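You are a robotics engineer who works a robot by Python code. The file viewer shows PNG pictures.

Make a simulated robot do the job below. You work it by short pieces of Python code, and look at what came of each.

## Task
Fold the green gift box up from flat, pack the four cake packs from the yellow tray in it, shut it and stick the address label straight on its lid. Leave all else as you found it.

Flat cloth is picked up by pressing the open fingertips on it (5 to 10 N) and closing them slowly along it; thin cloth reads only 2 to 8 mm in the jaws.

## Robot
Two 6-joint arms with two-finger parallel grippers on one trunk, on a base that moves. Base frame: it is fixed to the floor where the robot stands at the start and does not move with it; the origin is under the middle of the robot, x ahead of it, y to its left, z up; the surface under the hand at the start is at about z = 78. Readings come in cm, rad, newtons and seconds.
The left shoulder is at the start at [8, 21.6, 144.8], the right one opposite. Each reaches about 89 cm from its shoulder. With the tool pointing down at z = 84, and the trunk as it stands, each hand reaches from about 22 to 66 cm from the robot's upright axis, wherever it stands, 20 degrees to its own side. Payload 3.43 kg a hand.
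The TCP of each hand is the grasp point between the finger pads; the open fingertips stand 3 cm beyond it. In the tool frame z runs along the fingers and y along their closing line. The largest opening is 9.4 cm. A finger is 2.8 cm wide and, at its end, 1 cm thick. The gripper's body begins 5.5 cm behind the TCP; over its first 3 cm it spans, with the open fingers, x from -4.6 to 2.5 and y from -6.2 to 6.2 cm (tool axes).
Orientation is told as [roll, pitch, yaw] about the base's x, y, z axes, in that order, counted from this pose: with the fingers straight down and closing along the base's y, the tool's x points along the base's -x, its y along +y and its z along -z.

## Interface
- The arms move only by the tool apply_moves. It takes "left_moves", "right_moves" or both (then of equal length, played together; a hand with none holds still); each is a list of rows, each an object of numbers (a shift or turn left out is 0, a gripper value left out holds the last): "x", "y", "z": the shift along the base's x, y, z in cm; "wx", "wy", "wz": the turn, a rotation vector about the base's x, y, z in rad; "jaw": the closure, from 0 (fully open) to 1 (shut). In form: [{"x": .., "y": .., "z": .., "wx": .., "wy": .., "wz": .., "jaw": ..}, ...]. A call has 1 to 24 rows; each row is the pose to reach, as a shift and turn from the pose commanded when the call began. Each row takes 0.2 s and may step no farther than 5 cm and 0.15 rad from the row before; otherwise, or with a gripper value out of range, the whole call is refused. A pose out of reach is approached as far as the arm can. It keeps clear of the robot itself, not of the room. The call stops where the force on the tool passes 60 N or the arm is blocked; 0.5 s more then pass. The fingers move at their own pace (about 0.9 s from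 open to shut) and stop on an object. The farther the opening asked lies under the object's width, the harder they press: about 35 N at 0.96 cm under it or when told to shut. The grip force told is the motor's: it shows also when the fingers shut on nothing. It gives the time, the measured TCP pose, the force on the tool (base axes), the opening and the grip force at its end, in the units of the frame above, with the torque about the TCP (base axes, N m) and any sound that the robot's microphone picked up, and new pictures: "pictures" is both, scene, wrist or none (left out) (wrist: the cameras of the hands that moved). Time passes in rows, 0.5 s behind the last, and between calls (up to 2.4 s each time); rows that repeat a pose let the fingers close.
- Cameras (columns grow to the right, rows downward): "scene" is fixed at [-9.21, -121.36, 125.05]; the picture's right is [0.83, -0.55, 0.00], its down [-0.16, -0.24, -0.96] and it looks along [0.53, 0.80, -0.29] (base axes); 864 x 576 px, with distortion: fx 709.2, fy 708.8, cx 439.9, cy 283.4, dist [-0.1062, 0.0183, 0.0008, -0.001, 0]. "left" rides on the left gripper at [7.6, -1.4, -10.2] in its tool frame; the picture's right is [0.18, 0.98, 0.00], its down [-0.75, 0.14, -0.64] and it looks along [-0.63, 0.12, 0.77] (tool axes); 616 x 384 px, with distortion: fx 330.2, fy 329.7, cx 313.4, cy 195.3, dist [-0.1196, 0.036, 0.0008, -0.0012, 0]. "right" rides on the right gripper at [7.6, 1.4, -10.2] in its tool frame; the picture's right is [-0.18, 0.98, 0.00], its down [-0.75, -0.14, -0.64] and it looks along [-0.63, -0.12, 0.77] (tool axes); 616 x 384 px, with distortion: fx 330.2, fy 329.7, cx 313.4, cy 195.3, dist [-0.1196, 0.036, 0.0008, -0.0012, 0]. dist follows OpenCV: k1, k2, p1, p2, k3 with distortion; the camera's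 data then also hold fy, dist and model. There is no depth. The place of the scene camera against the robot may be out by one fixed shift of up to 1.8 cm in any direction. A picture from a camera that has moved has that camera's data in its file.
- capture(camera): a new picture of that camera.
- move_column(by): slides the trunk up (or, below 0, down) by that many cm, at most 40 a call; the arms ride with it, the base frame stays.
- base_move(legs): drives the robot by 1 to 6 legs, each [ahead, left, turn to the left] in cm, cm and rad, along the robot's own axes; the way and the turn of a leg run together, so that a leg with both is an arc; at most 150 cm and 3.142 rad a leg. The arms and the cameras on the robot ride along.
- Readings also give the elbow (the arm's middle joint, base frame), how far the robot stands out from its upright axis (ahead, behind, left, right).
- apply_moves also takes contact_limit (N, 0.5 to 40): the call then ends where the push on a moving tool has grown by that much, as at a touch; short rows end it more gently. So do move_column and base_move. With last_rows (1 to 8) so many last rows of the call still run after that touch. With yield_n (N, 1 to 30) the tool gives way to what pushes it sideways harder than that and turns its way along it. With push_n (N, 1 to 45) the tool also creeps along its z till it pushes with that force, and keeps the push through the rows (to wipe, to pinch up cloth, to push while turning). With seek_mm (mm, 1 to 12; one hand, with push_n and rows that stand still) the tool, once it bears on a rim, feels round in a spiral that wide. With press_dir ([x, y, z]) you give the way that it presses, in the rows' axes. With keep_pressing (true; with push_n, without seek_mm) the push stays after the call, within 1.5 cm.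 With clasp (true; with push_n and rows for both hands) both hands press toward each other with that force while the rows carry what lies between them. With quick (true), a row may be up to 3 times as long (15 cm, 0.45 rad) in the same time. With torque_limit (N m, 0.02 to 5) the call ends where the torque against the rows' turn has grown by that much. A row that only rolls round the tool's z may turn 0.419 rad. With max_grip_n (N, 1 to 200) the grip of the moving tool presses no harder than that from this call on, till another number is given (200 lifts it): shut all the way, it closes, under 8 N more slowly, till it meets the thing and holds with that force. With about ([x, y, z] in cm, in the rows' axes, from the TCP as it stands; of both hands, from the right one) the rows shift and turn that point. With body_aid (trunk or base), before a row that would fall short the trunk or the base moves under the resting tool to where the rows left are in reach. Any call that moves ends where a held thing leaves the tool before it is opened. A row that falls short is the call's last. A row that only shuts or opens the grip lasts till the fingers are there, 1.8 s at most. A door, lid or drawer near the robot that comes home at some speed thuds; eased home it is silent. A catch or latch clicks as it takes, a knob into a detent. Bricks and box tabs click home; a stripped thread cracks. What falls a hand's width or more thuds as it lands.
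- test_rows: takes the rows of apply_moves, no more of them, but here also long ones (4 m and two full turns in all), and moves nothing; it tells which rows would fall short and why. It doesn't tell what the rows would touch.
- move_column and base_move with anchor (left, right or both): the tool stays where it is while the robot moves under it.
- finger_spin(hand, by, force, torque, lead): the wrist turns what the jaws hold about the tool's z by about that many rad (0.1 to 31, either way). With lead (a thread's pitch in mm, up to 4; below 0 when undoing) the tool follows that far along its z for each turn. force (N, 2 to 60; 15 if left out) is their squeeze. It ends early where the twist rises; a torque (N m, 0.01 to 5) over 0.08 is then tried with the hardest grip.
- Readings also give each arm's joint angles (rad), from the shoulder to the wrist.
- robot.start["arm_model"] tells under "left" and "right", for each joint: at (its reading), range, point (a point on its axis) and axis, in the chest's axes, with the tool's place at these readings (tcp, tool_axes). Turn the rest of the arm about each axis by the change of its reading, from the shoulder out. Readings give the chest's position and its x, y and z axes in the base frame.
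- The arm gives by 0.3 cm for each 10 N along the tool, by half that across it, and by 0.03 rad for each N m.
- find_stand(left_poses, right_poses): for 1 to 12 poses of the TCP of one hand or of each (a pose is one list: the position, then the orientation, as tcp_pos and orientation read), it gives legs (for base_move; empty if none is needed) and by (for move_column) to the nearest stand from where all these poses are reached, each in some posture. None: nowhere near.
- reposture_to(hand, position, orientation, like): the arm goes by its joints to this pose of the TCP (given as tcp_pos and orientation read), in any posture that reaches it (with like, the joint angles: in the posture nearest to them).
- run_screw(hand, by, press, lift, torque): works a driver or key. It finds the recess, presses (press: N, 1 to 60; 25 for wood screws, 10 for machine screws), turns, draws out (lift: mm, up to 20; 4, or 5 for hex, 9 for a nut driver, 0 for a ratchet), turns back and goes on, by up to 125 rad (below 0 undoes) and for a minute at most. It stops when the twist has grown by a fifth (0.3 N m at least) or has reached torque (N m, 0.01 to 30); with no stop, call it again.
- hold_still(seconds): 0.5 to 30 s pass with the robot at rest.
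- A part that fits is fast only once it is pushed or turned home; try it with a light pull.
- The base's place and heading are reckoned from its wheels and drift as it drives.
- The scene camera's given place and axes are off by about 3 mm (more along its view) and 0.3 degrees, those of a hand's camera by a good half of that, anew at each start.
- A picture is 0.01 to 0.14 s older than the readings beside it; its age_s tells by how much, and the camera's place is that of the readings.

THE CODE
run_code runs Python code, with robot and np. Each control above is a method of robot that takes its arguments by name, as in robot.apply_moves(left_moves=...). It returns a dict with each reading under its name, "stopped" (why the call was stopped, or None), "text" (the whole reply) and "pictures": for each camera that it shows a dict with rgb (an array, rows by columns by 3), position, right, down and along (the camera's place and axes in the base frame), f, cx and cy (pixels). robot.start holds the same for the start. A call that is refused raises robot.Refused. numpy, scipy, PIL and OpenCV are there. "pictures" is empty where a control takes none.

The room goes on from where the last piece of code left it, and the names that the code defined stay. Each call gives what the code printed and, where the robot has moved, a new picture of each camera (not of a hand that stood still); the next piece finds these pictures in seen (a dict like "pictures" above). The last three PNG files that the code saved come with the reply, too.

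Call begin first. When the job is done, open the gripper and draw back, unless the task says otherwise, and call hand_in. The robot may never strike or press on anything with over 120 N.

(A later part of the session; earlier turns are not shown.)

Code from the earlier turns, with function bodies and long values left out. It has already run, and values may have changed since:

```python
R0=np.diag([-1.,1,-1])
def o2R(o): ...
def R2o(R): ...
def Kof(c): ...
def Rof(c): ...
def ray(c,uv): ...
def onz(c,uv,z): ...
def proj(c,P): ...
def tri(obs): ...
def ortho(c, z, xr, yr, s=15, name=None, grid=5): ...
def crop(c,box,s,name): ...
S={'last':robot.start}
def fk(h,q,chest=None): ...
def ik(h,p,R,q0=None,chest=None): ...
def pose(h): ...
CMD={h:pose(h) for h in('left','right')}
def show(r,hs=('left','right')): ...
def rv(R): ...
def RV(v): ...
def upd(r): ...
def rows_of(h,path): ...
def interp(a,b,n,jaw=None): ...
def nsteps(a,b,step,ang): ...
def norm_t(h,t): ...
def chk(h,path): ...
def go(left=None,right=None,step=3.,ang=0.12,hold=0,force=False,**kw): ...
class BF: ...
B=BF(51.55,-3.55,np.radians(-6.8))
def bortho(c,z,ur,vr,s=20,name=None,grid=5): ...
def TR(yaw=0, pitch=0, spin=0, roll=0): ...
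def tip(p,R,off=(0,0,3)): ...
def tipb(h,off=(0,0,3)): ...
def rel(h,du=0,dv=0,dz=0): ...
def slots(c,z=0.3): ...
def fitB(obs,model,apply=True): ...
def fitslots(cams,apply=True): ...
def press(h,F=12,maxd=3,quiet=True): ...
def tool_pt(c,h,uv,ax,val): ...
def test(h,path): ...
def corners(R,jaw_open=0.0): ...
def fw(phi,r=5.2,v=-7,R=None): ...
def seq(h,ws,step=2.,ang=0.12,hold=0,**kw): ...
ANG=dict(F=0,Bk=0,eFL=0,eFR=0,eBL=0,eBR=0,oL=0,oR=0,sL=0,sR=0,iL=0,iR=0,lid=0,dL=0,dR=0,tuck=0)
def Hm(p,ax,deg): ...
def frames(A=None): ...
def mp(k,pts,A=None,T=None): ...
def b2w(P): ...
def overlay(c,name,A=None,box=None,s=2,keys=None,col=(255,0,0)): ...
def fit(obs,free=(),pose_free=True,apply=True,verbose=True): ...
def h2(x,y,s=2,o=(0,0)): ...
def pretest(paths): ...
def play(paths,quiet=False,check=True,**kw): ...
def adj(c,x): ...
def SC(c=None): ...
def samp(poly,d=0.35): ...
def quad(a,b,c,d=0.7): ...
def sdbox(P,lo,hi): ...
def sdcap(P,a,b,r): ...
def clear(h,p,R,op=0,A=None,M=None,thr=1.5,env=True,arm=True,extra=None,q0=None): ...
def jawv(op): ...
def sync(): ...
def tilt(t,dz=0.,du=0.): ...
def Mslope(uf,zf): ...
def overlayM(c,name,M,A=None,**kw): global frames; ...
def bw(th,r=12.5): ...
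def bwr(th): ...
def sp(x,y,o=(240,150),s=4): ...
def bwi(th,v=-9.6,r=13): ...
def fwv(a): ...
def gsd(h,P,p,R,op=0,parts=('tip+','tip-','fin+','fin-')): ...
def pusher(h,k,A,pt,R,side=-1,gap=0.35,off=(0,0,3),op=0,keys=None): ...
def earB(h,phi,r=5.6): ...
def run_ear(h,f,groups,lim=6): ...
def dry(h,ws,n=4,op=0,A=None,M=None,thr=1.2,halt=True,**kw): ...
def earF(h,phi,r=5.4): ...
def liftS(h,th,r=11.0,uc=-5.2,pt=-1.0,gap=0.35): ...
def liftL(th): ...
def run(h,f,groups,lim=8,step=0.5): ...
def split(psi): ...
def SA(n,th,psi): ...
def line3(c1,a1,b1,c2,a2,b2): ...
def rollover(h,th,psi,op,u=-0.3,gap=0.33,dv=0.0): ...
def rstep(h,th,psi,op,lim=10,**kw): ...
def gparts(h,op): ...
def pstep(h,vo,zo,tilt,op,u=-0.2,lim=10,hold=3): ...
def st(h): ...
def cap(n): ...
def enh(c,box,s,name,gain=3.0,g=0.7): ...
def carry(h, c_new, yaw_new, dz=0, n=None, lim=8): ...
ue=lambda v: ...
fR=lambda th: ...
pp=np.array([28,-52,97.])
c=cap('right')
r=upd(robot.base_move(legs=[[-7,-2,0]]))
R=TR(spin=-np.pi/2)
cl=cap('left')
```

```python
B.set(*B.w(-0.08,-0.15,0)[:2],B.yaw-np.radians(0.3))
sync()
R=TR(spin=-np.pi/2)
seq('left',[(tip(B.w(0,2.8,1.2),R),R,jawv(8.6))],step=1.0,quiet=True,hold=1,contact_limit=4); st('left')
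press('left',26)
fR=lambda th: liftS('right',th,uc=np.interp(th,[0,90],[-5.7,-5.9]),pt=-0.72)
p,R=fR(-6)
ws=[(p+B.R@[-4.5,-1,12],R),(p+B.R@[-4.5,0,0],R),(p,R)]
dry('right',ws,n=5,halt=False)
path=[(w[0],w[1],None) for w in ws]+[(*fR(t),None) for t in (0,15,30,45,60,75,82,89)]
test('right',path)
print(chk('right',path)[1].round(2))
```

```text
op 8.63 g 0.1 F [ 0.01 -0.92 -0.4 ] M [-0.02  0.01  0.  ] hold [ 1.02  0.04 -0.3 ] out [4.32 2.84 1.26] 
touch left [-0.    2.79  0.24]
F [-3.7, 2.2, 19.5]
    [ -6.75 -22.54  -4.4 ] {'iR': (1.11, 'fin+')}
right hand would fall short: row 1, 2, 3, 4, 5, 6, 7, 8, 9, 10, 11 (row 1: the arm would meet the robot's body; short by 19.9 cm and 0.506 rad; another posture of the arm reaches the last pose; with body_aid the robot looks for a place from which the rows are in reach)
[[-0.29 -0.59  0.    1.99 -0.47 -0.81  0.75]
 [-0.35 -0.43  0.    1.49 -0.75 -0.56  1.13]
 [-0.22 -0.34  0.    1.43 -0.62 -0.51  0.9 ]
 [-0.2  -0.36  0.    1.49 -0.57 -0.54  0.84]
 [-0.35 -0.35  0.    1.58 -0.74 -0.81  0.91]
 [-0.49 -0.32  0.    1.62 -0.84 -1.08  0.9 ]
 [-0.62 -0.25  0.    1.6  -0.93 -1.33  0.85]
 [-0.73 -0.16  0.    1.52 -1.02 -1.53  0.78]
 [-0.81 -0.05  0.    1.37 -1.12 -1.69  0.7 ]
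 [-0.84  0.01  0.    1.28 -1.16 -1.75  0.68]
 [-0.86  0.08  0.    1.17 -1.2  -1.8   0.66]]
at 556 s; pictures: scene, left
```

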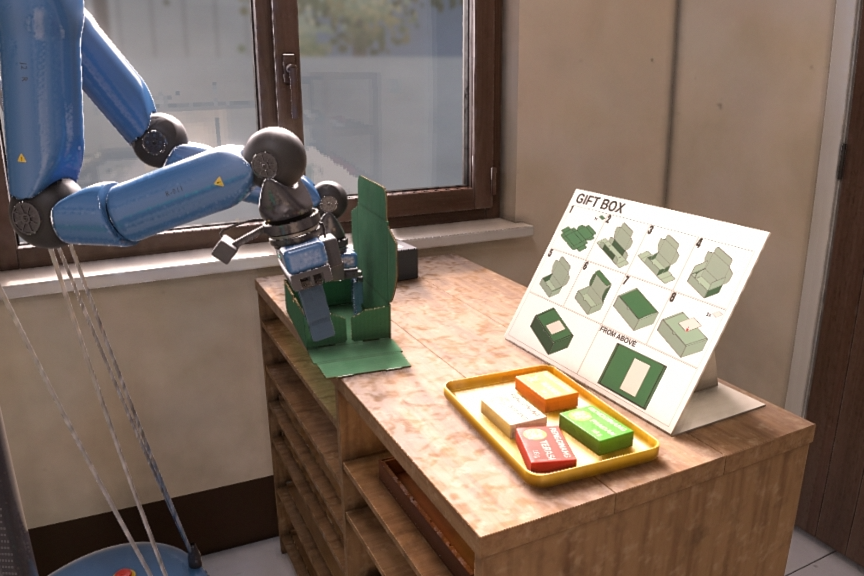

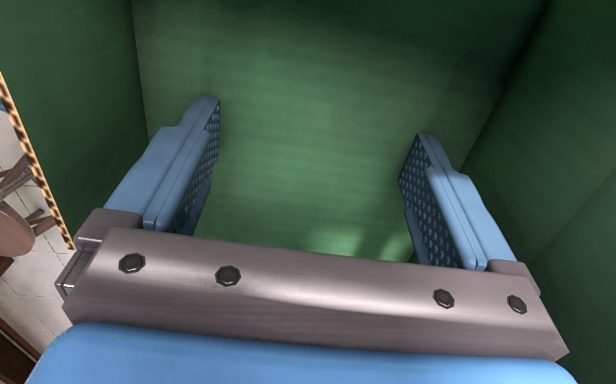

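```python
R1=TR(pitch=-0.15)
w0=(tip(B.w(-5,-22.5,13),R1),R1)
ws=[w0,(p+B.R@[-4.5,0,13],R),(p+B.R@[-4.5,0,0],R),(p,R)]
dry('right',ws,n=5,halt=False)
path=[(w[0],w[1],None) for w in ws]+[(*fR(t),None) for t in (0,15,30,45,60,75,82,89)]
test('right',path)
seq('right',ws[:2],step=2.5,quiet=True,hold=1); st('right')
seq('right',ws[2:3],step=1.5,quiet=True,hold=1,contact_limit=5); st('right')
```

```text
[ -6.75 -22.54  -4.4 ] {'iR': (1.11, 'fin+')}
every row is in reach
op 0.01 g 26.7 F [-0.18  0.78 -0.3 ] M [ 0.    0.03 -0.02] hold [-4.66  1.88 17.3 ] out [-11.34 -22.47   8.69] 
op 0.01 g 27.5 F [-0.04  0.61 -0.9 ] M [-0.04 -0.01  0.01] hold [-3.24  1.09 17.  ] out [-11.35 -22.35  -4.45]
at 566 s; pictures: scene, right
```

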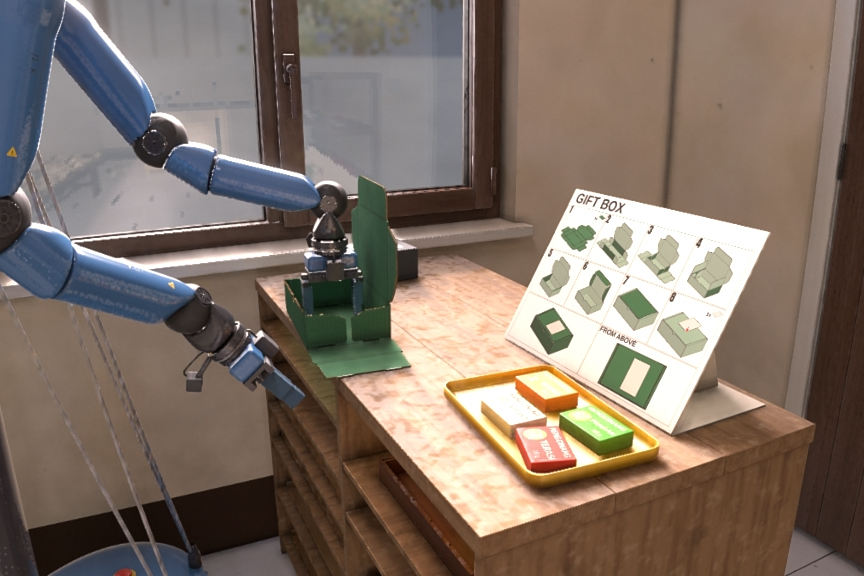

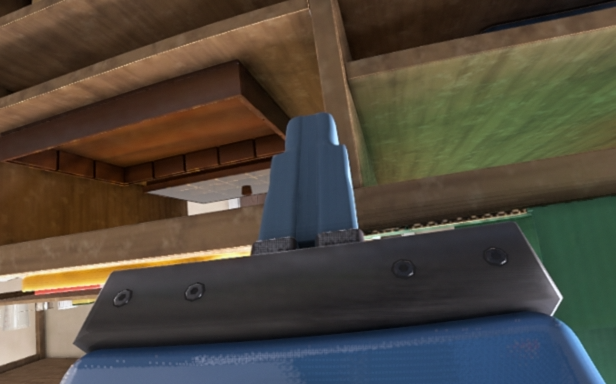

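```python
r=seq('right',ws[3:],step=0.5,quiet=True,hold=1,contact_limit=4); st('right')
if not r['stopped']:
    ok=run('right',fR,[[-3,0,3],[6,10,14],[18,22,26,30]],lim=9)
```

```text
op 0.01 g 27.6 F [-0.06 -0.63  0.2 ] M [-0.02  0.01  0.01] hold [-2.89  1.78 18.  ] out [ -6.83 -22.44  -4.29] 
[-3, 0, 3] [-0.5, -0.5, -1.2] [-2.7, 1.4, 17.9] [ -6.83 -22.98  -2.58] None
[6, 10, 14] [-0.8, -0.5, -0.8] [-2.8, 1.8, 19.0] [ -7.   -23.2   -0.41] None
[18, 22, 26, 30] [-1.4, -0.8, -0.6] [-2.7, 2.4, 17.1] [ -6.93 -22.99   2.66] None
at 574 s; pictures: scene, right
```

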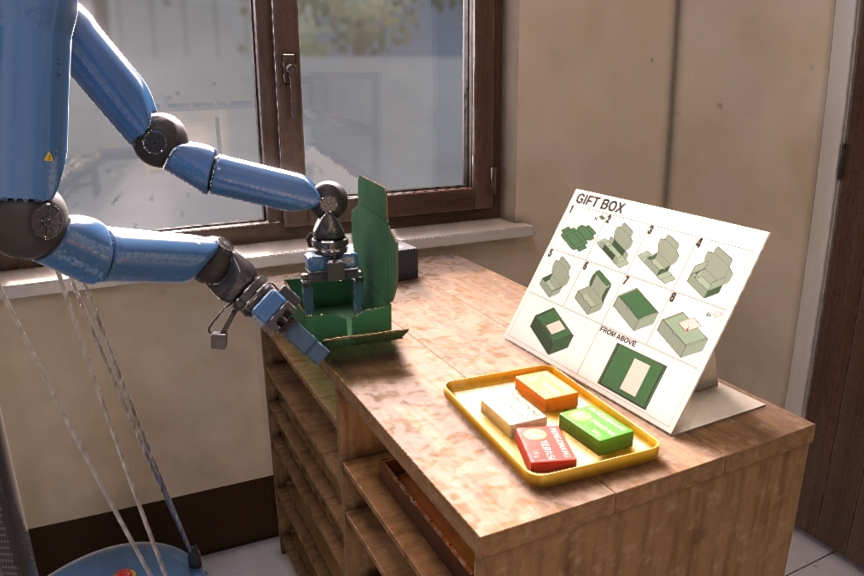

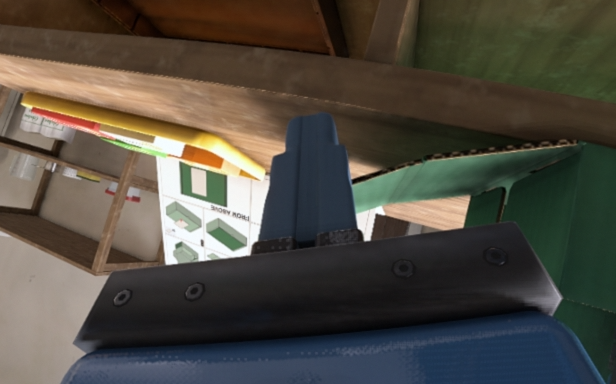

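```python
ok=run('right',fR,[[35,40,45,50],[55,60,65,70],[74,78,82],[85,87,89]],lim=8)
cs=SC();overlay(cs,'a.png',{'oR':88},box=(240,160,480,400),s=4)
```

```text
[35, 40, 45, 50] [-1.0, -0.1, -2.2] [-2.0, 1.8, 17.5] [ -6.98 -21.3    6.24] None
[55, 60, 65, 70] [-0.4, -0.8, 0.2] [-1.9, 1.1, 17.3] [ -6.96 -18.61   9.18] None
[74, 78, 82] [-1.2, -0.8, -0.5] [-1.5, 1.3, 18.1] [ -7.06 -16.71  10.31] None
[85, 87, 89] [-3.6, -0.3, -1.1] [-2.1, 0.6, 17.7] [ -6.94 -15.41  10.76] None
at 582 s; pictures: scene, right, a.png
```

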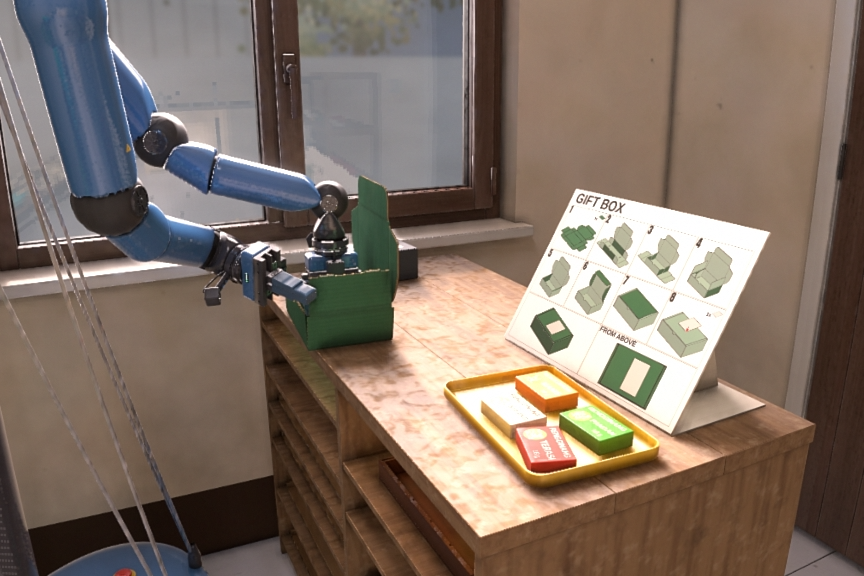

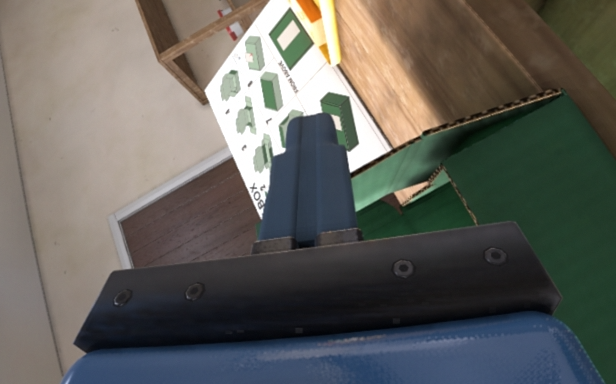

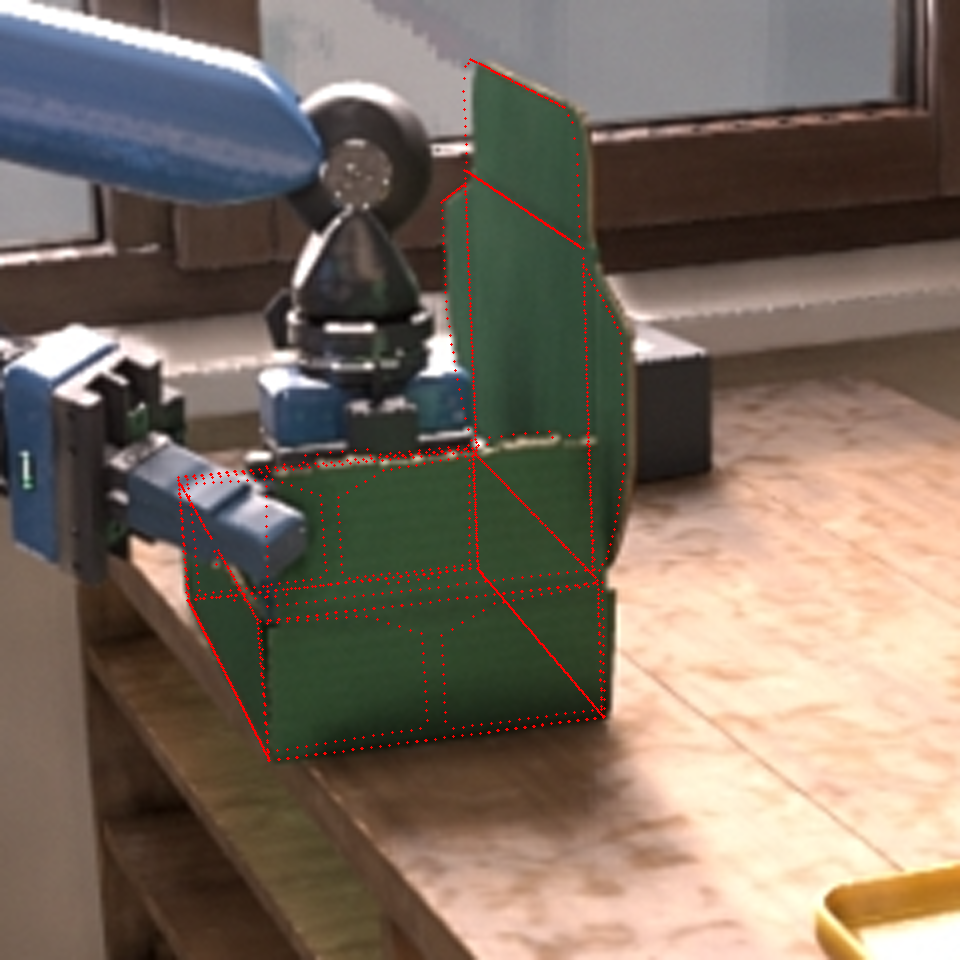

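```python
r=seq('right',[fR(t) for t in (80,70,60,50,40,30)],step=1.0,ang=0.08,quiet=True,hold=1,contact_limit=8); st('right')
p,R=fR(30)
r=seq('right',[(p+B.R@[-1.5,-5,1.5],R)],step=1.0,quiet=True,hold=1,contact_limit=5); st('right')
cs=SC();overlay(cs,'a.png',{'oR':41},box=(240,160,480,400),s=4)
```

```text
op 0.01 g 27.7 F [-0.31  0.03  0.2 ] M [-0.02 -0.    0.01] hold [-2.08  0.54 17.5 ] out [ -6.77 -23.01   2.62] 
op 0.01 g 27.3 F [0.35 0.7  1.1 ] M [-0.01  0.01  0.  ] hold [-1.18  0.65 17.1 ] out [ -8.32 -27.97   4.2 ]
at 590 s; pictures: scene, right, a.png
```

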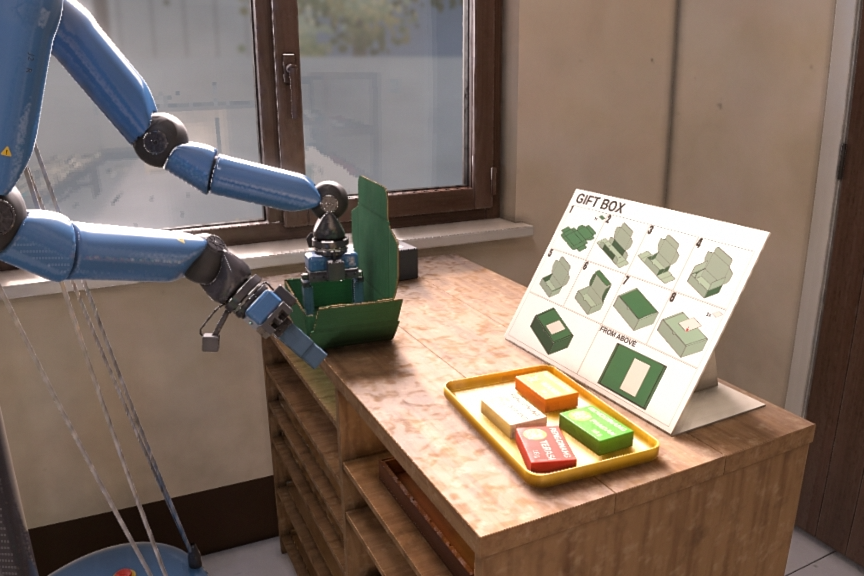

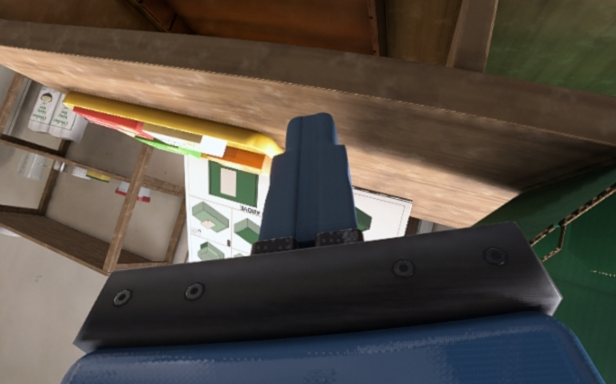

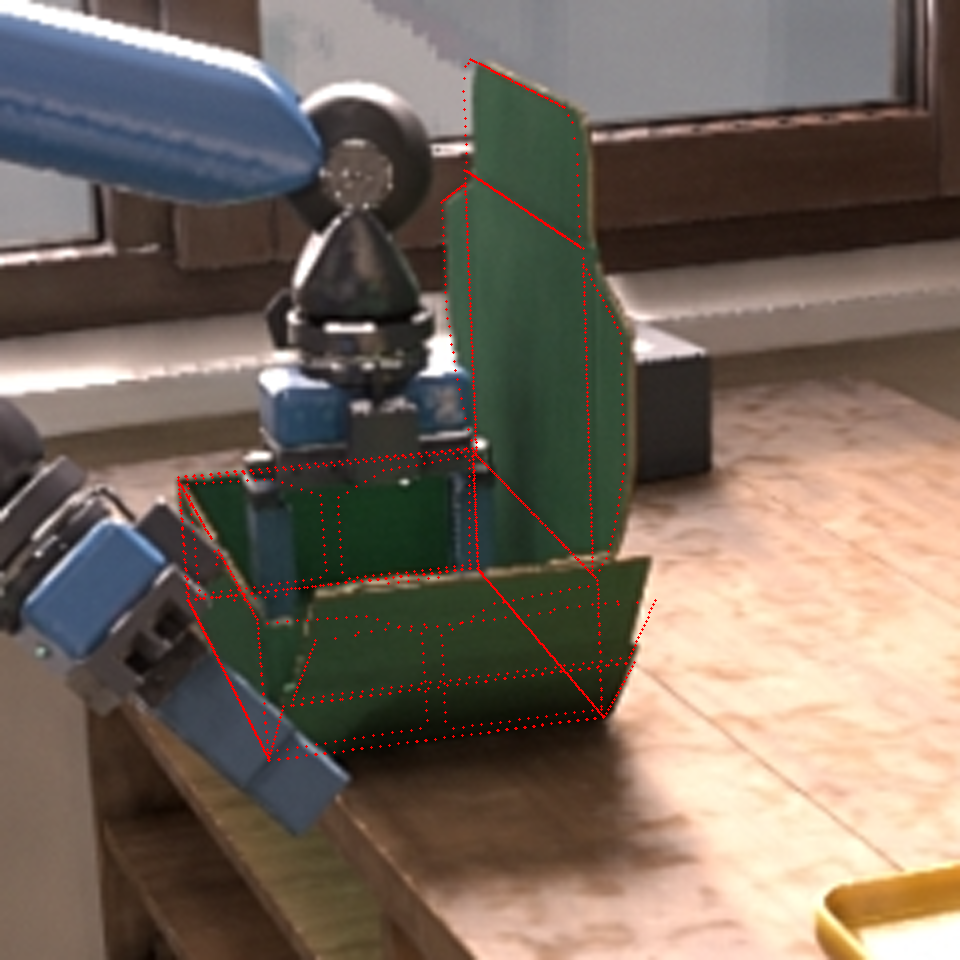

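```python
fit([(cs,'iR',(7.1,-25.4),h2(651,557,4,(240,160))),(cs,'iR',(-7.1,-25.4),h2(316,592,4,(240,160))),(cs,'oR',(7.7,-11.85),h2(608,718,4,(240,160))),(cs,'oL',(-7.65,18.4),h2(181,480,4,(240,160)))],free=['oR'],apply=False)
ANG['oR']=49
p1,R1,op,A=rollover('right',42,0,4.0)
pa=p1+B.R@[0,-5,4]
p0,Rr=CMD['right']
ws=[(p0+B.R@[-1,-2,7],Rr,jawv(4)),(tip(B.w(-4,-29,12),TR(pitch=-0.3,roll=0.7)),TR(pitch=-0.3,roll=0.7),jawv(4)),(pa,R1,jawv(4)),(p1+B.R@[0,-3.5,0.5],R1,jawv(4)),(p1,R1,jawv(4))]
dry('right',ws,n=5,op=4,halt=False)
full=[(w[0],w[1],None) for w in ws]+[rollover('right',th,psi,op)[:2]+(None,) for th,psi,op in [(55,0,4),(65,0,5),(75,0,6),(90,0,7),(90,24,7),(90,48,7),(90,60,7),(90,75,6.55),(90,90,6.15),(90,110,5.7)]]
test('right',full); print(chk('right',full)[1].round(2))
print(B.b(p1+R1@[0,0,3]))
```

```text
dpose [ 0.03 -0.34] 0.47 {'oR': 50.2} res [0.5 0.7 0.5 0.3] B0 [-6.34 -0.13] -6.02
right hand would fall short: row 2, 3 (row 2: the arm would meet the robot's body; short by 3.3 cm and 0.576 rad; another posture of the arm reaches the last pose; with body_aid the robot looks for a place from which the rows are in reach)
[[-0.26 -0.55  0.    2.04 -0.72 -1.06  0.56]
 [ 0.67 -0.09  0.    1.75  0.75 -1.71 -0.46]
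 [ 0.66  0.25  0.    1.04  0.97 -1.79 -0.46]
 [ 0.62  0.29  0.    0.85  0.96 -1.68 -0.56]
 [ 0.54  0.26  0.    0.88  1.   -1.62 -0.52]
 [ 0.49  0.19  0.    1.08  0.99 -1.63 -0.39]
 [ 0.45  0.15  0.    1.18  0.97 -1.62 -0.31]
 [ 0.4   0.13  0.    1.25  0.95 -1.6  -0.25]
 [ 0.31  0.1   0.    1.33  0.9  -1.55 -0.15]
 [ 0.24  0.1   0.    1.36  0.88 -1.51 -0.09]
 [ 0.17  0.1   0.    1.37  0.83 -1.45 -0.04]
 [ 0.13  0.1   0.    1.38  0.76 -1.43  0.01]
 [ 0.06  0.1   0.    1.42  0.62 -1.43  0.12]
 [-0.05  0.12  0.    1.45  0.42 -1.45  0.25]
 [-0.19  0.18  0.    1.4   0.14 -1.52  0.42]]
[ -0.3  -21.91   4.77]
at 590 s; pictures: scene
```

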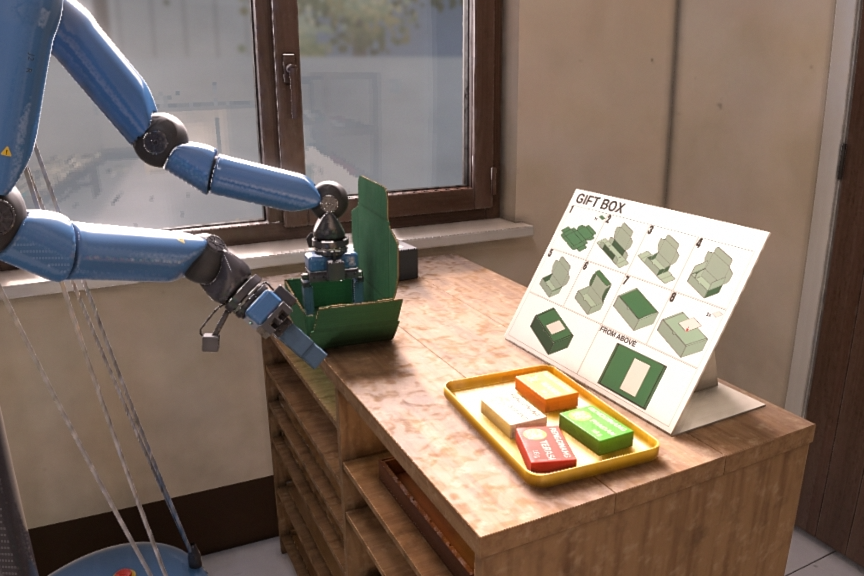

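```python
Ru=TR(pitch=-0.05)
ws=[(p0+B.R@[0,-2,7],Rr,jawv(4)),(tip(B.w(-3,-31,11),Ru),Ru,jawv(4)),(pa,R1,jawv(4)),(p1+B.R@[0,-3.5,0.5],R1,jawv(4))]
dry('right',ws,n=5,op=4)
test('right',[(w[0],w[1],None) for w in ws])
seq('right',ws[:3],step=2,quiet=True,hold=1,contact_limit=8); st('right')
seq('right',ws[3:],step=1,quiet=True,hold=1,contact_limit=5); st('right')
```

```text
every row is in reach
op 4.02 g 0.1 F [ 1.  -1.2  0.3] M [ 0.01  0.   -0.02] hold [-0.84  0.52 17.4 ] out [ -0.46 -27.82   7.17] 
op 4.02 g 0.0 F [ 0.78  0.18 -0.1 ] M [-0.01 -0.01  0.03] hold [-1.91  0.27 18.1 ] out [ -0.44 -26.25   3.57]
at 600 s; pictures: scene, right
```

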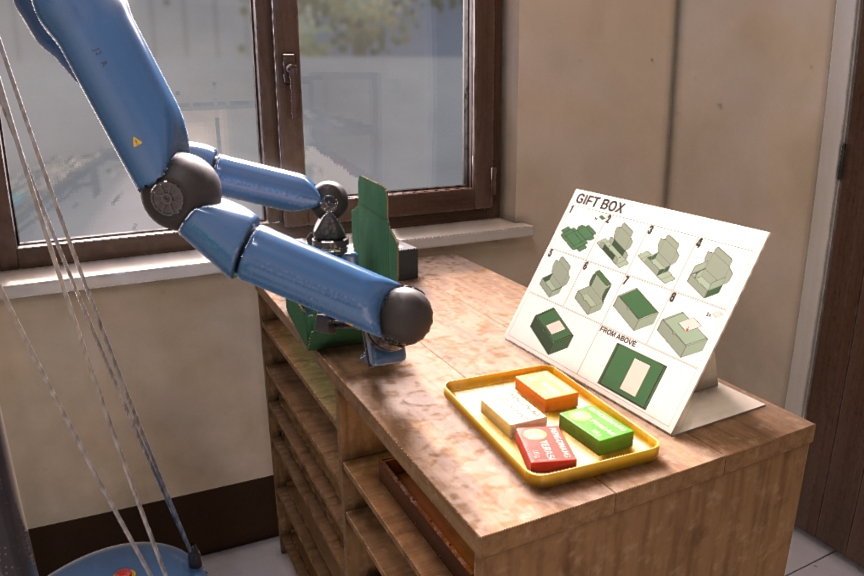

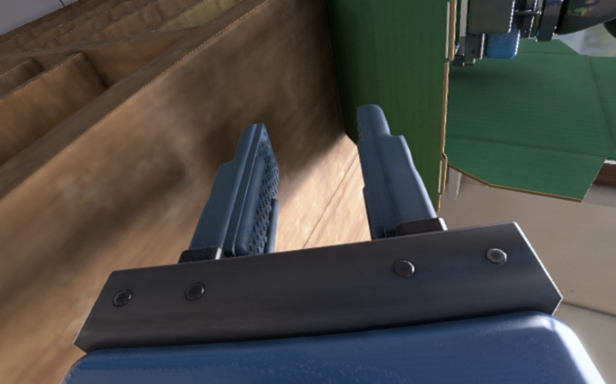

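```python
go(right=(None,None,jawv(4.0)),hold=0,quiet=True,max_grip_n=20)
for a in [(45,0,4),(55,0,4),(65,0,5),(75,0,6),(85,0,7),(90,0,7),(90,12,7),(90,24,7),(90,36,7)]:
    if not rstep('right',*a): break
cr=cap('right');overlay(cr,'a.png',SA('R',90,36),keys=['oR','sR','iR','F','Bk'])
```

```text
45 0 op 4.02 g 0.0 F [-0.29 -0.07 -1.1 ] M [0.02 0.   0.01] hold [-1.81  0.7  17.6 ] [ -0.23 -21.58   5.31] None
55 0 op 4.02 g 0.0 F [-0.69 -0.57 -0.4 ] M [-0.02 -0.02 -0.01] hold [-0.67  0.66 17.5 ] [ -0.27 -20.2    6.72] None
65 0 op 5.0 g 0.0 F [-0.56  0.18 -0.2 ] M [-0.01  0.01  0.  ] hold [-1.92  1.6  18.  ] [ -0.32 -18.82   7.67] None
75 0 op 5.98 g 0.0 F [-0.43 -1.64 -0.3 ] M [-0.02 -0.02  0.05] hold [-1.13  0.86 17.1 ] [ -0.39 -17.35   8.17] None
85 0 op 6.99 g 0.1 F [-0.43 -1.23  1.1 ] M [ 0.06 -0.01 -0.01] hold [-1.38  0.19 17.9 ] [ -0.24 -15.96   8.23] None
90 0 op 6.98 g 0.3 F [-0.54 -0.74 -0.9 ] M [0.01 0.   0.04] hold [-1.28  0.62 18.3 ] [ -0.35 -14.93   8.39] None
90 12 op 6.98 g 0.0 F [ 1.19  0.18 -0.6 ] M [-0.01  0.    0.  ] hold [-1.13  0.86 17.6 ] [ -0.26 -13.86   8.69] None
90 24 op 6.93 g 0.0 F [ 0.28 -2.5  -0.7 ] M [ 0.   -0.01  0.02] hold [-1.86  0.9  17.8 ] [ -0.42 -12.73   8.65] None
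90 36 op 6.94 g 0.1 F [-1.31 -1.85  0.3 ] M [0.02 0.01 0.08] hold [-1.22  1.25 16.9 ] [ -0.27 -11.62   8.25] None
at 615 s; pictures: scene, right, a.png
```

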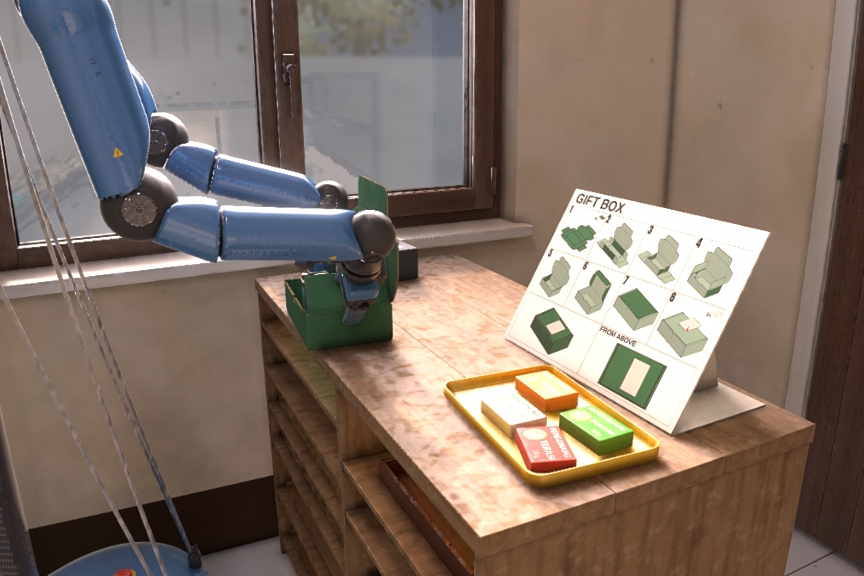

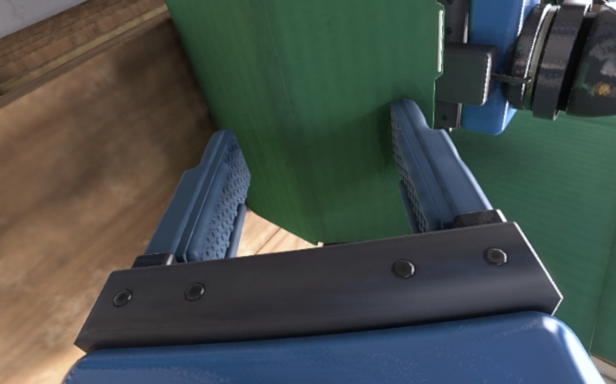

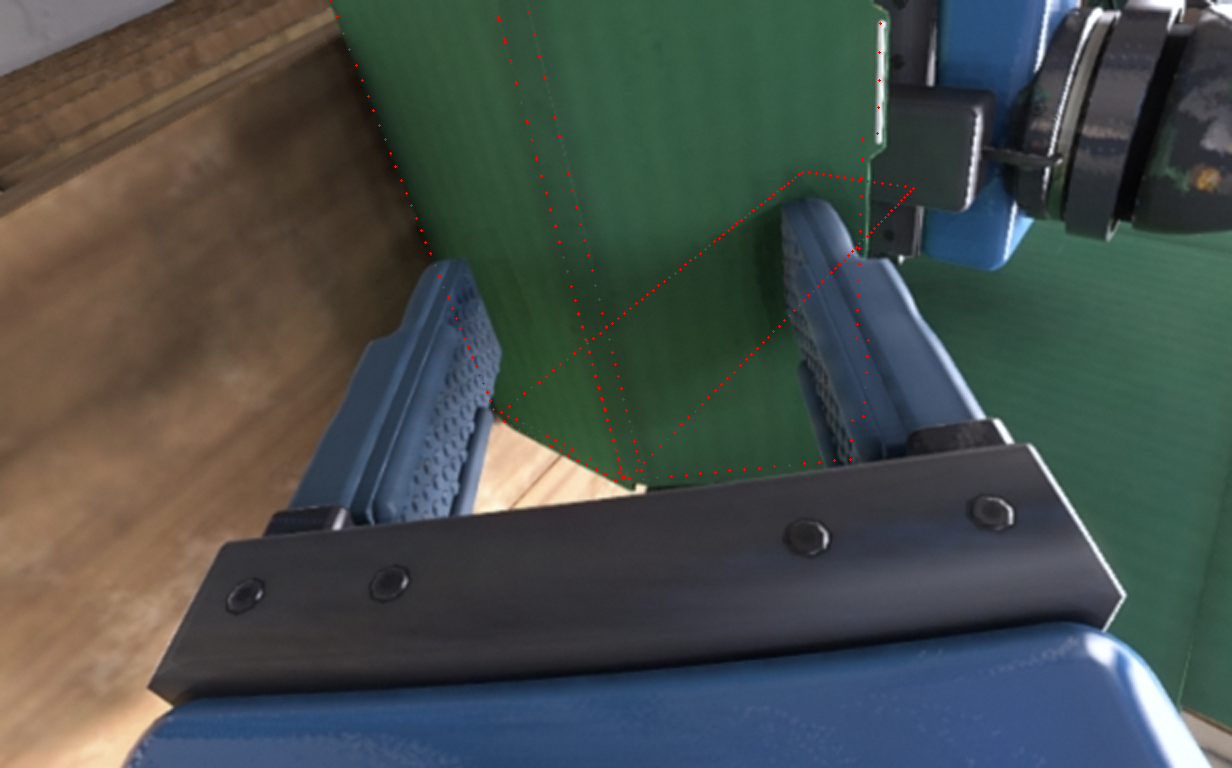

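```python
for a in [(90,48,7),(90,60,7),(90,75,6.55),(90,90,6.15),(90,100,6.15),(90,110,5.7)]:
    if not rstep('right',*a): break
cr=cap('right');overlay(cr,'a.png',SA('R',90,a[1]),keys=['oR','sR','iR','F','Bk'])
cl=cap('left');overlay(cl,'b.png',SA('R',90,a[1]),keys=['oR','sR','iR','F','Bk'])
```

```text
90 48 op 6.98 g 0.1 F [ 0.14 -2.33  1.3 ] M [0.05 0.02 0.  ] hold [-1.31  1.64 16.6 ] [ -0.22 -10.98   7.77] None
90 60 op 6.99 g 0.2 F [-0.7 -1.4  1.1] M [0.07 0.   0.01] hold [-0.84  0.93 17.1 ] [ -0.33 -10.41   7.28] None
90 75 op 6.55 g 0.1 F [-0.04 -1.55  1.2 ] M [0.05 0.   0.  ] hold [-1.03  1.3  16.9 ] [-0.35 -9.71  6.53] None
90 90 op 6.21 g 0.8 F [0.07 1.45 3.1 ] M [ 0.12  0.02 -0.04] hold [-0.86  1.03 18.6 ] [-0.26 -9.35  6.11] None
90 100 op 6.17 g 0.0 F [-0.37 -0.19  1.  ] M [0.06 0.01 0.01] hold [-1.2   0.74 17.2 ] [-0.39 -9.38  5.52] None
90 110 op 5.69 g 0.7 F [0.33 1.21 1.7 ] M [ 0.03 -0.06  0.03] hold [-1.78 -0.73 17.3 ] [-0.41 -9.53  5.13] None
at 624 s; pictures: scene, right, a.png, b.png
```

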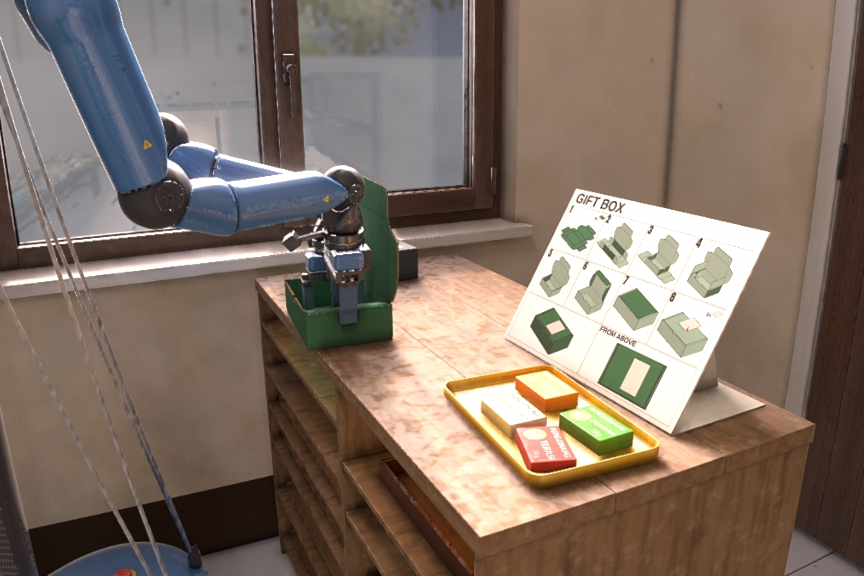

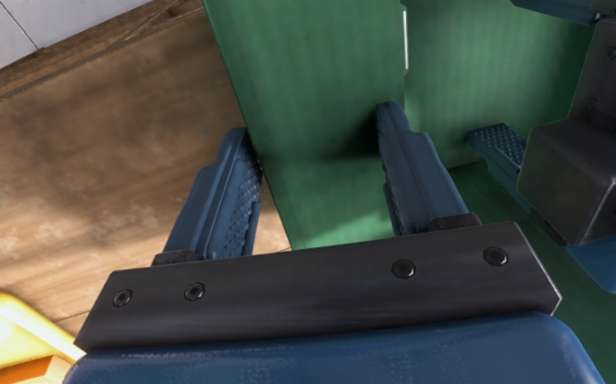

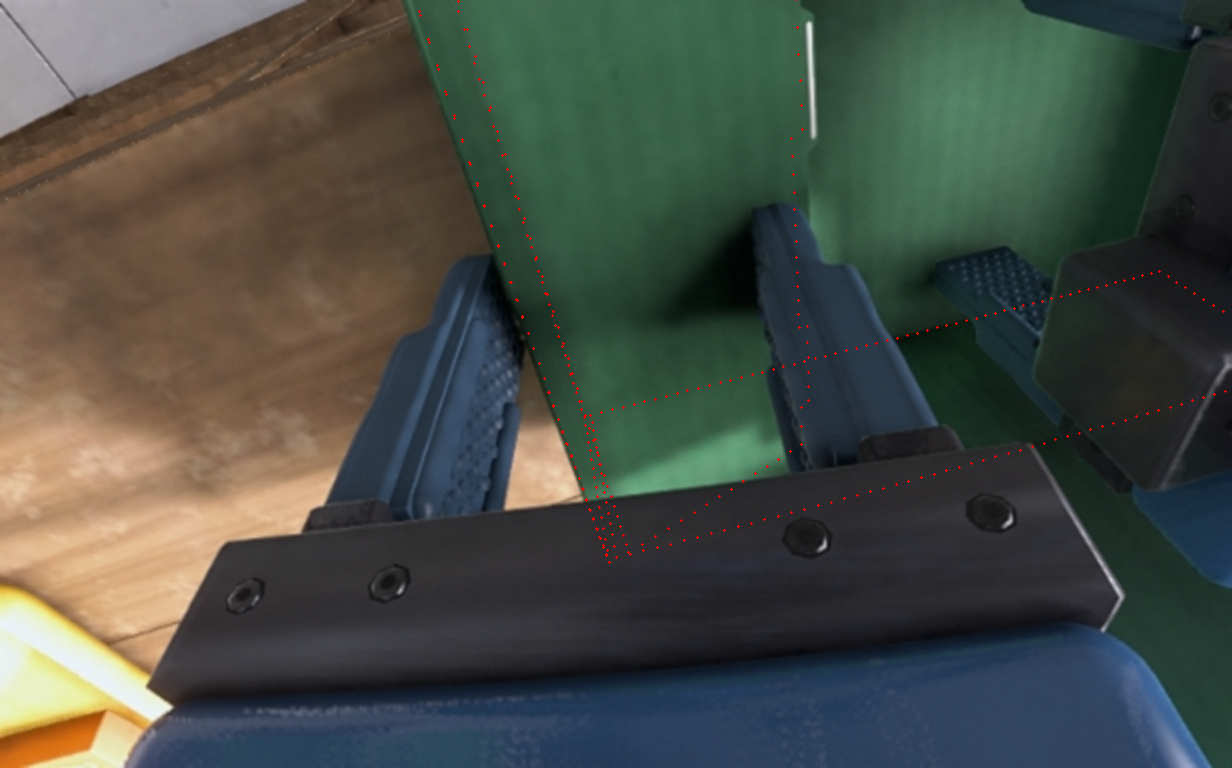

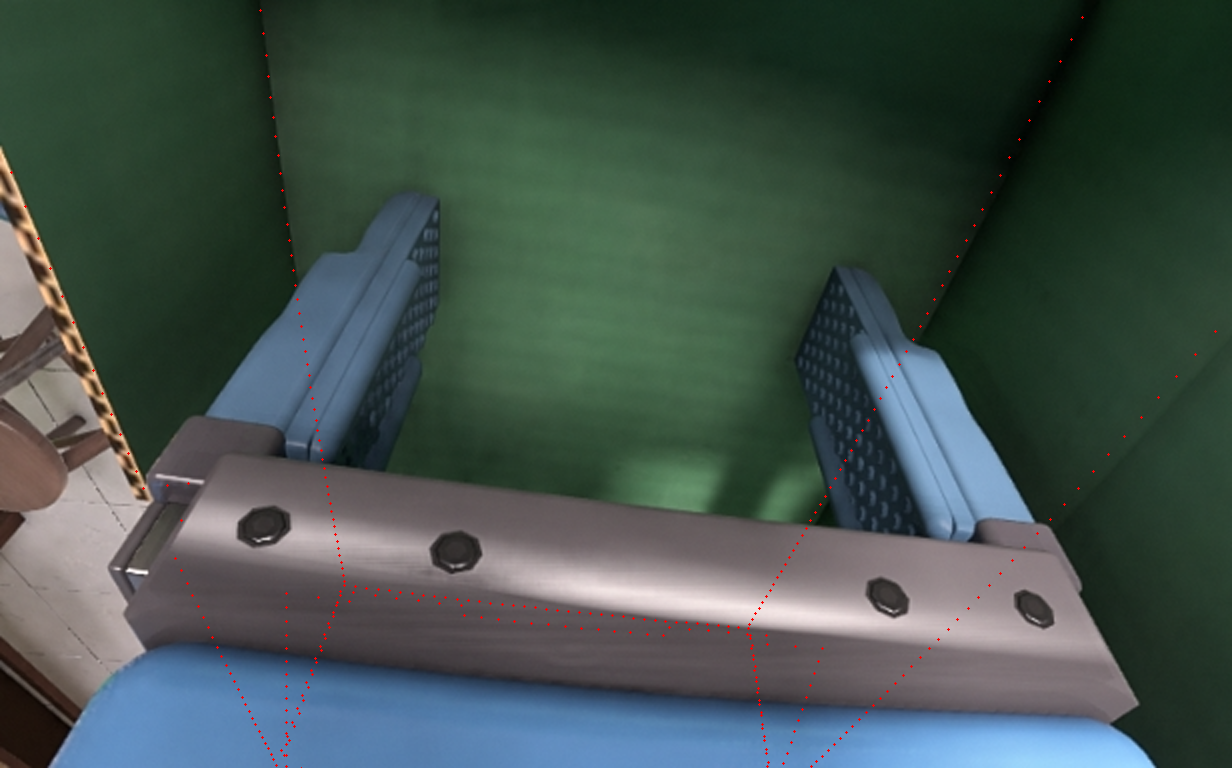

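```python
for a in [(12.15,4.3,12,5.0),(12.1,3.1,12,5.0),(12.12,2.5,7,4.35),(12.25,2.3,0,3.8),(12.2,2.0,0,3.1)]:
    if not pstep('right',*a): break
```

```text
(12.15, 4.3, 12, 5.0) op 5.05 g 1.1 F [-1.62  0.34  2.  ] hold [ 0.26 -0.25 17.  ] out [ -0.33 -12.17   4.42] 
(12.1, 3.1, 12, 5.0) op 5.05 g 0.6 F [0.01 0.41 1.9 ] hold [-1.25  0.53 17.8 ] out [ -0.24 -12.07   3.26] 
(12.12, 2.5, 7, 4.35) op 4.33 g 1.1 F [0.44 2.06 1.2 ] hold [-1.07  0.16 16.9 ] out [ -0.17 -12.03   2.71] 
(12.25, 2.3, 0, 3.8) op 3.81 g 1.6 F [ 0.34 -0.13  1.  ] hold [-0.81  0.84 17.2 ] out [ -0.45 -12.11   2.5 ] 
(12.2, 2.0, 0, 3.1) op 3.17 g 1.9 F [-0.61 -0.45  3.5 ] hold [-0.71 -0.48 17.3 ] out [ -0.34 -12.12   2.2 ]
at 630 s; pictures: scene, right
```

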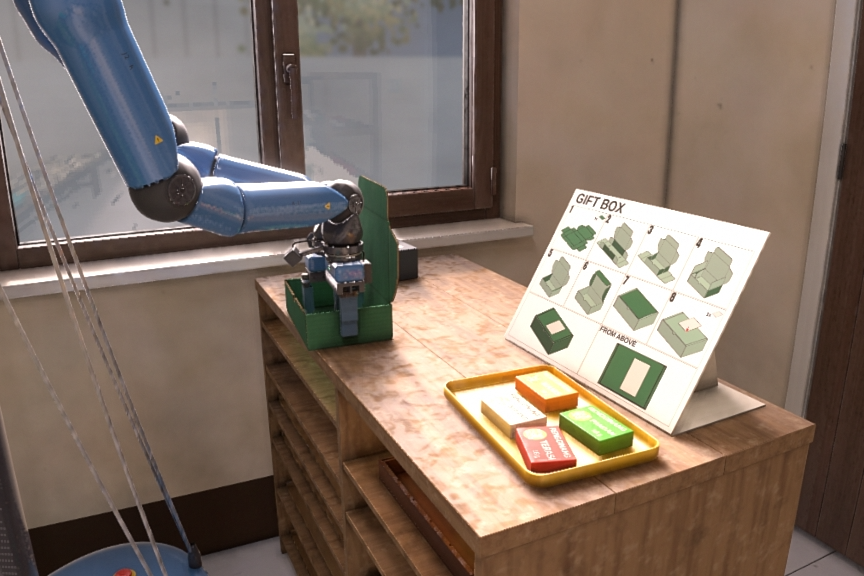

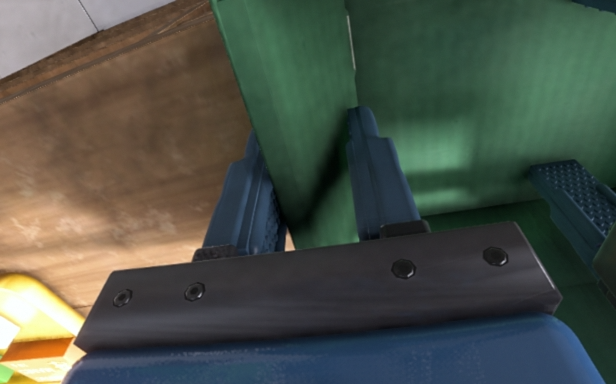

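```python
for a in [(12.2,2.1,0,2.6),(12.2,2.3,0,2.2),(12.2,2.5,0,1.8)]:
    if not pstep('right',*a,lim=12,hold=4): break
```

```text
(12.2, 2.1, 0, 2.6) op 2.76 g 3.4 F [-1.79  2.35  0.  ] hold [-0.63  0.06 17.1 ] out [ -0.18 -12.18   2.15] 
(12.2, 2.3, 0, 2.2) op 2.49 g 12.8 F [-0.31  2.6  -2.1 ] hold [-2.89  0.04 18.1 ] out [ -0.33 -12.12   2.26] 
(12.2, 2.5, 0, 1.8) op 2.14 g 14.0 F [ 1.82  3.61 -4.2 ] hold [-2.19 -0.72 18.9 ] out [ -0.29 -12.07   2.37]
at 634 s; pictures: scene, right
```

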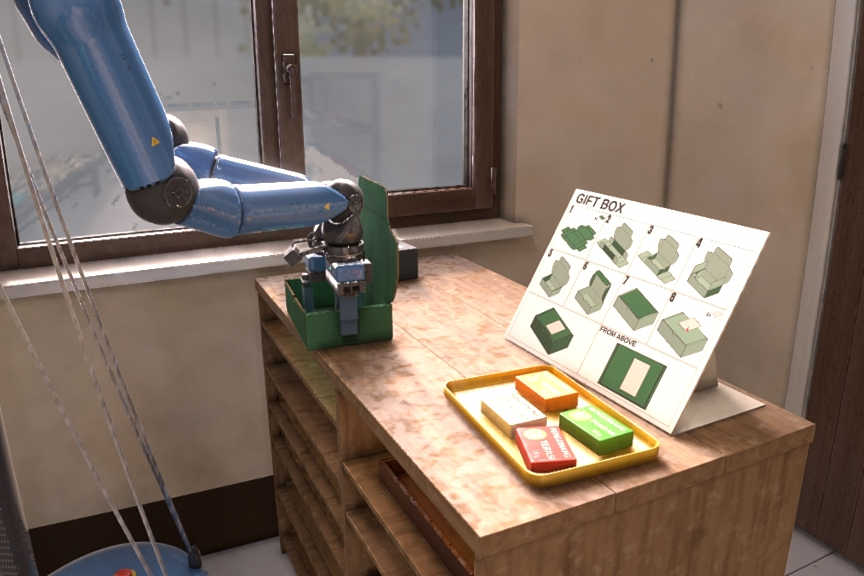

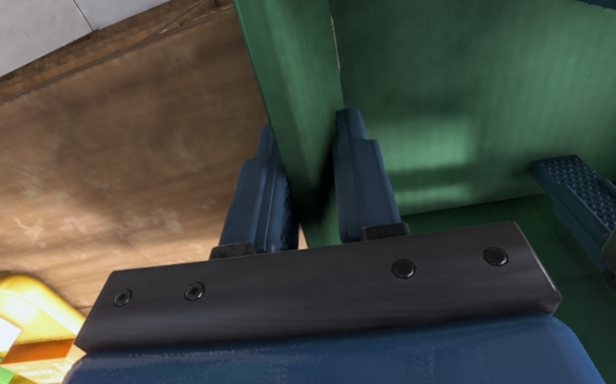

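```python
for a in [(12.2,2.6,0,1.4),(12.15,2.7,0,1.0),(12.1,2.7,0,0.7)]:
    if not pstep('right',*a,lim=12,hold=4): break
    if S['last']['right_opening']<1.45: break
```

```text
(12.2, 2.6, 0, 1.4) op 1.83 g 14.9 F [-0.42  3.5  -2.  ] hold [-1.97 -0.36 17.4 ] out [ -0.4  -12.14   2.43] 
(12.15, 2.7, 0, 1.0) op 1.46 g 19.2 F [-0.71  5.18 -2.1 ] hold [-2.27 -1.26 17.8 ] out [ -0.29 -12.17   2.57] 
(12.1, 2.7, 0, 0.7) op 1.43 g 17.0 F [-0.08  5.12 -3.3 ] hold [-2.62 -1.54 17.  ] out [ -0.34 -12.33   2.53]
at 638 s; pictures: scene, right
```

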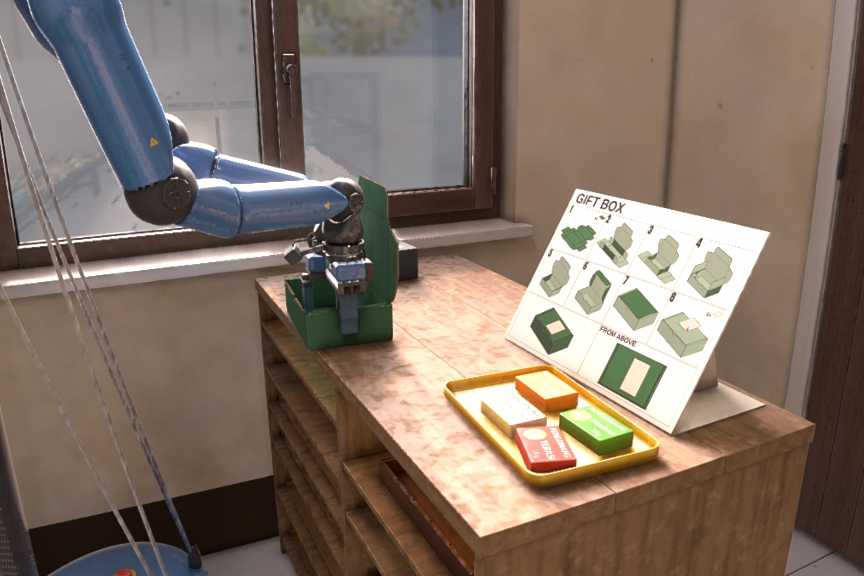

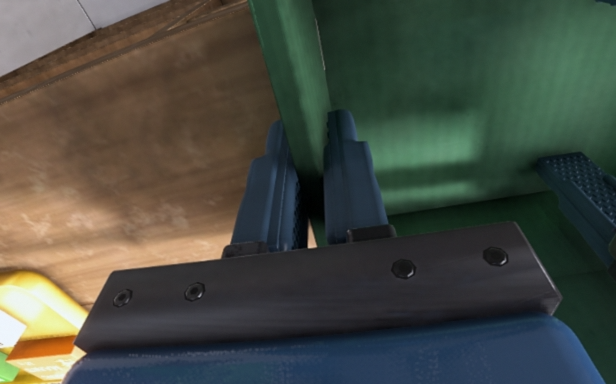

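```python
R=TR()
r=go(right=(tip(B.w(-0.2,-11.5,2.5),R),R,jawv(2.2)),hold=4,quiet=True); st('right')
r=seq('right',[(tip(B.w(-0.2,-11.48,2.0),R),R,jawv(2.2))],step=0.25,hold=2,quiet=True,contact_limit=6); st('right')
r=go(right=(None,None,1.0),hold=6,quiet=True,max_grip_n=28); st('right')
cr=cap('right');crop(cr,(200,0,440,260),4,'a.png')
```

```text
op 2.21 g 0.1 F [-0.41  0.17  0.17] M [ 0.03  0.02 -0.01] hold [-0.82 -0.06 17.82] out [ -0.29 -12.63   2.62] 
op 2.21 g 0.1 F [0.23 0.2  0.29] M [-0.05 -0.01  0.03] hold [-0.99 -0.13 17.59] out [ -0.41 -12.66   2.11] 
op 1.37 g 22.7 F [-0.48 -1.53  0.92] M [ 0.15  0.07 -0.01] hold [-0.62  0.27 17.28] out [ -0.34 -12.18   1.93]
at 642 s; pictures: scene, right, a.png
```

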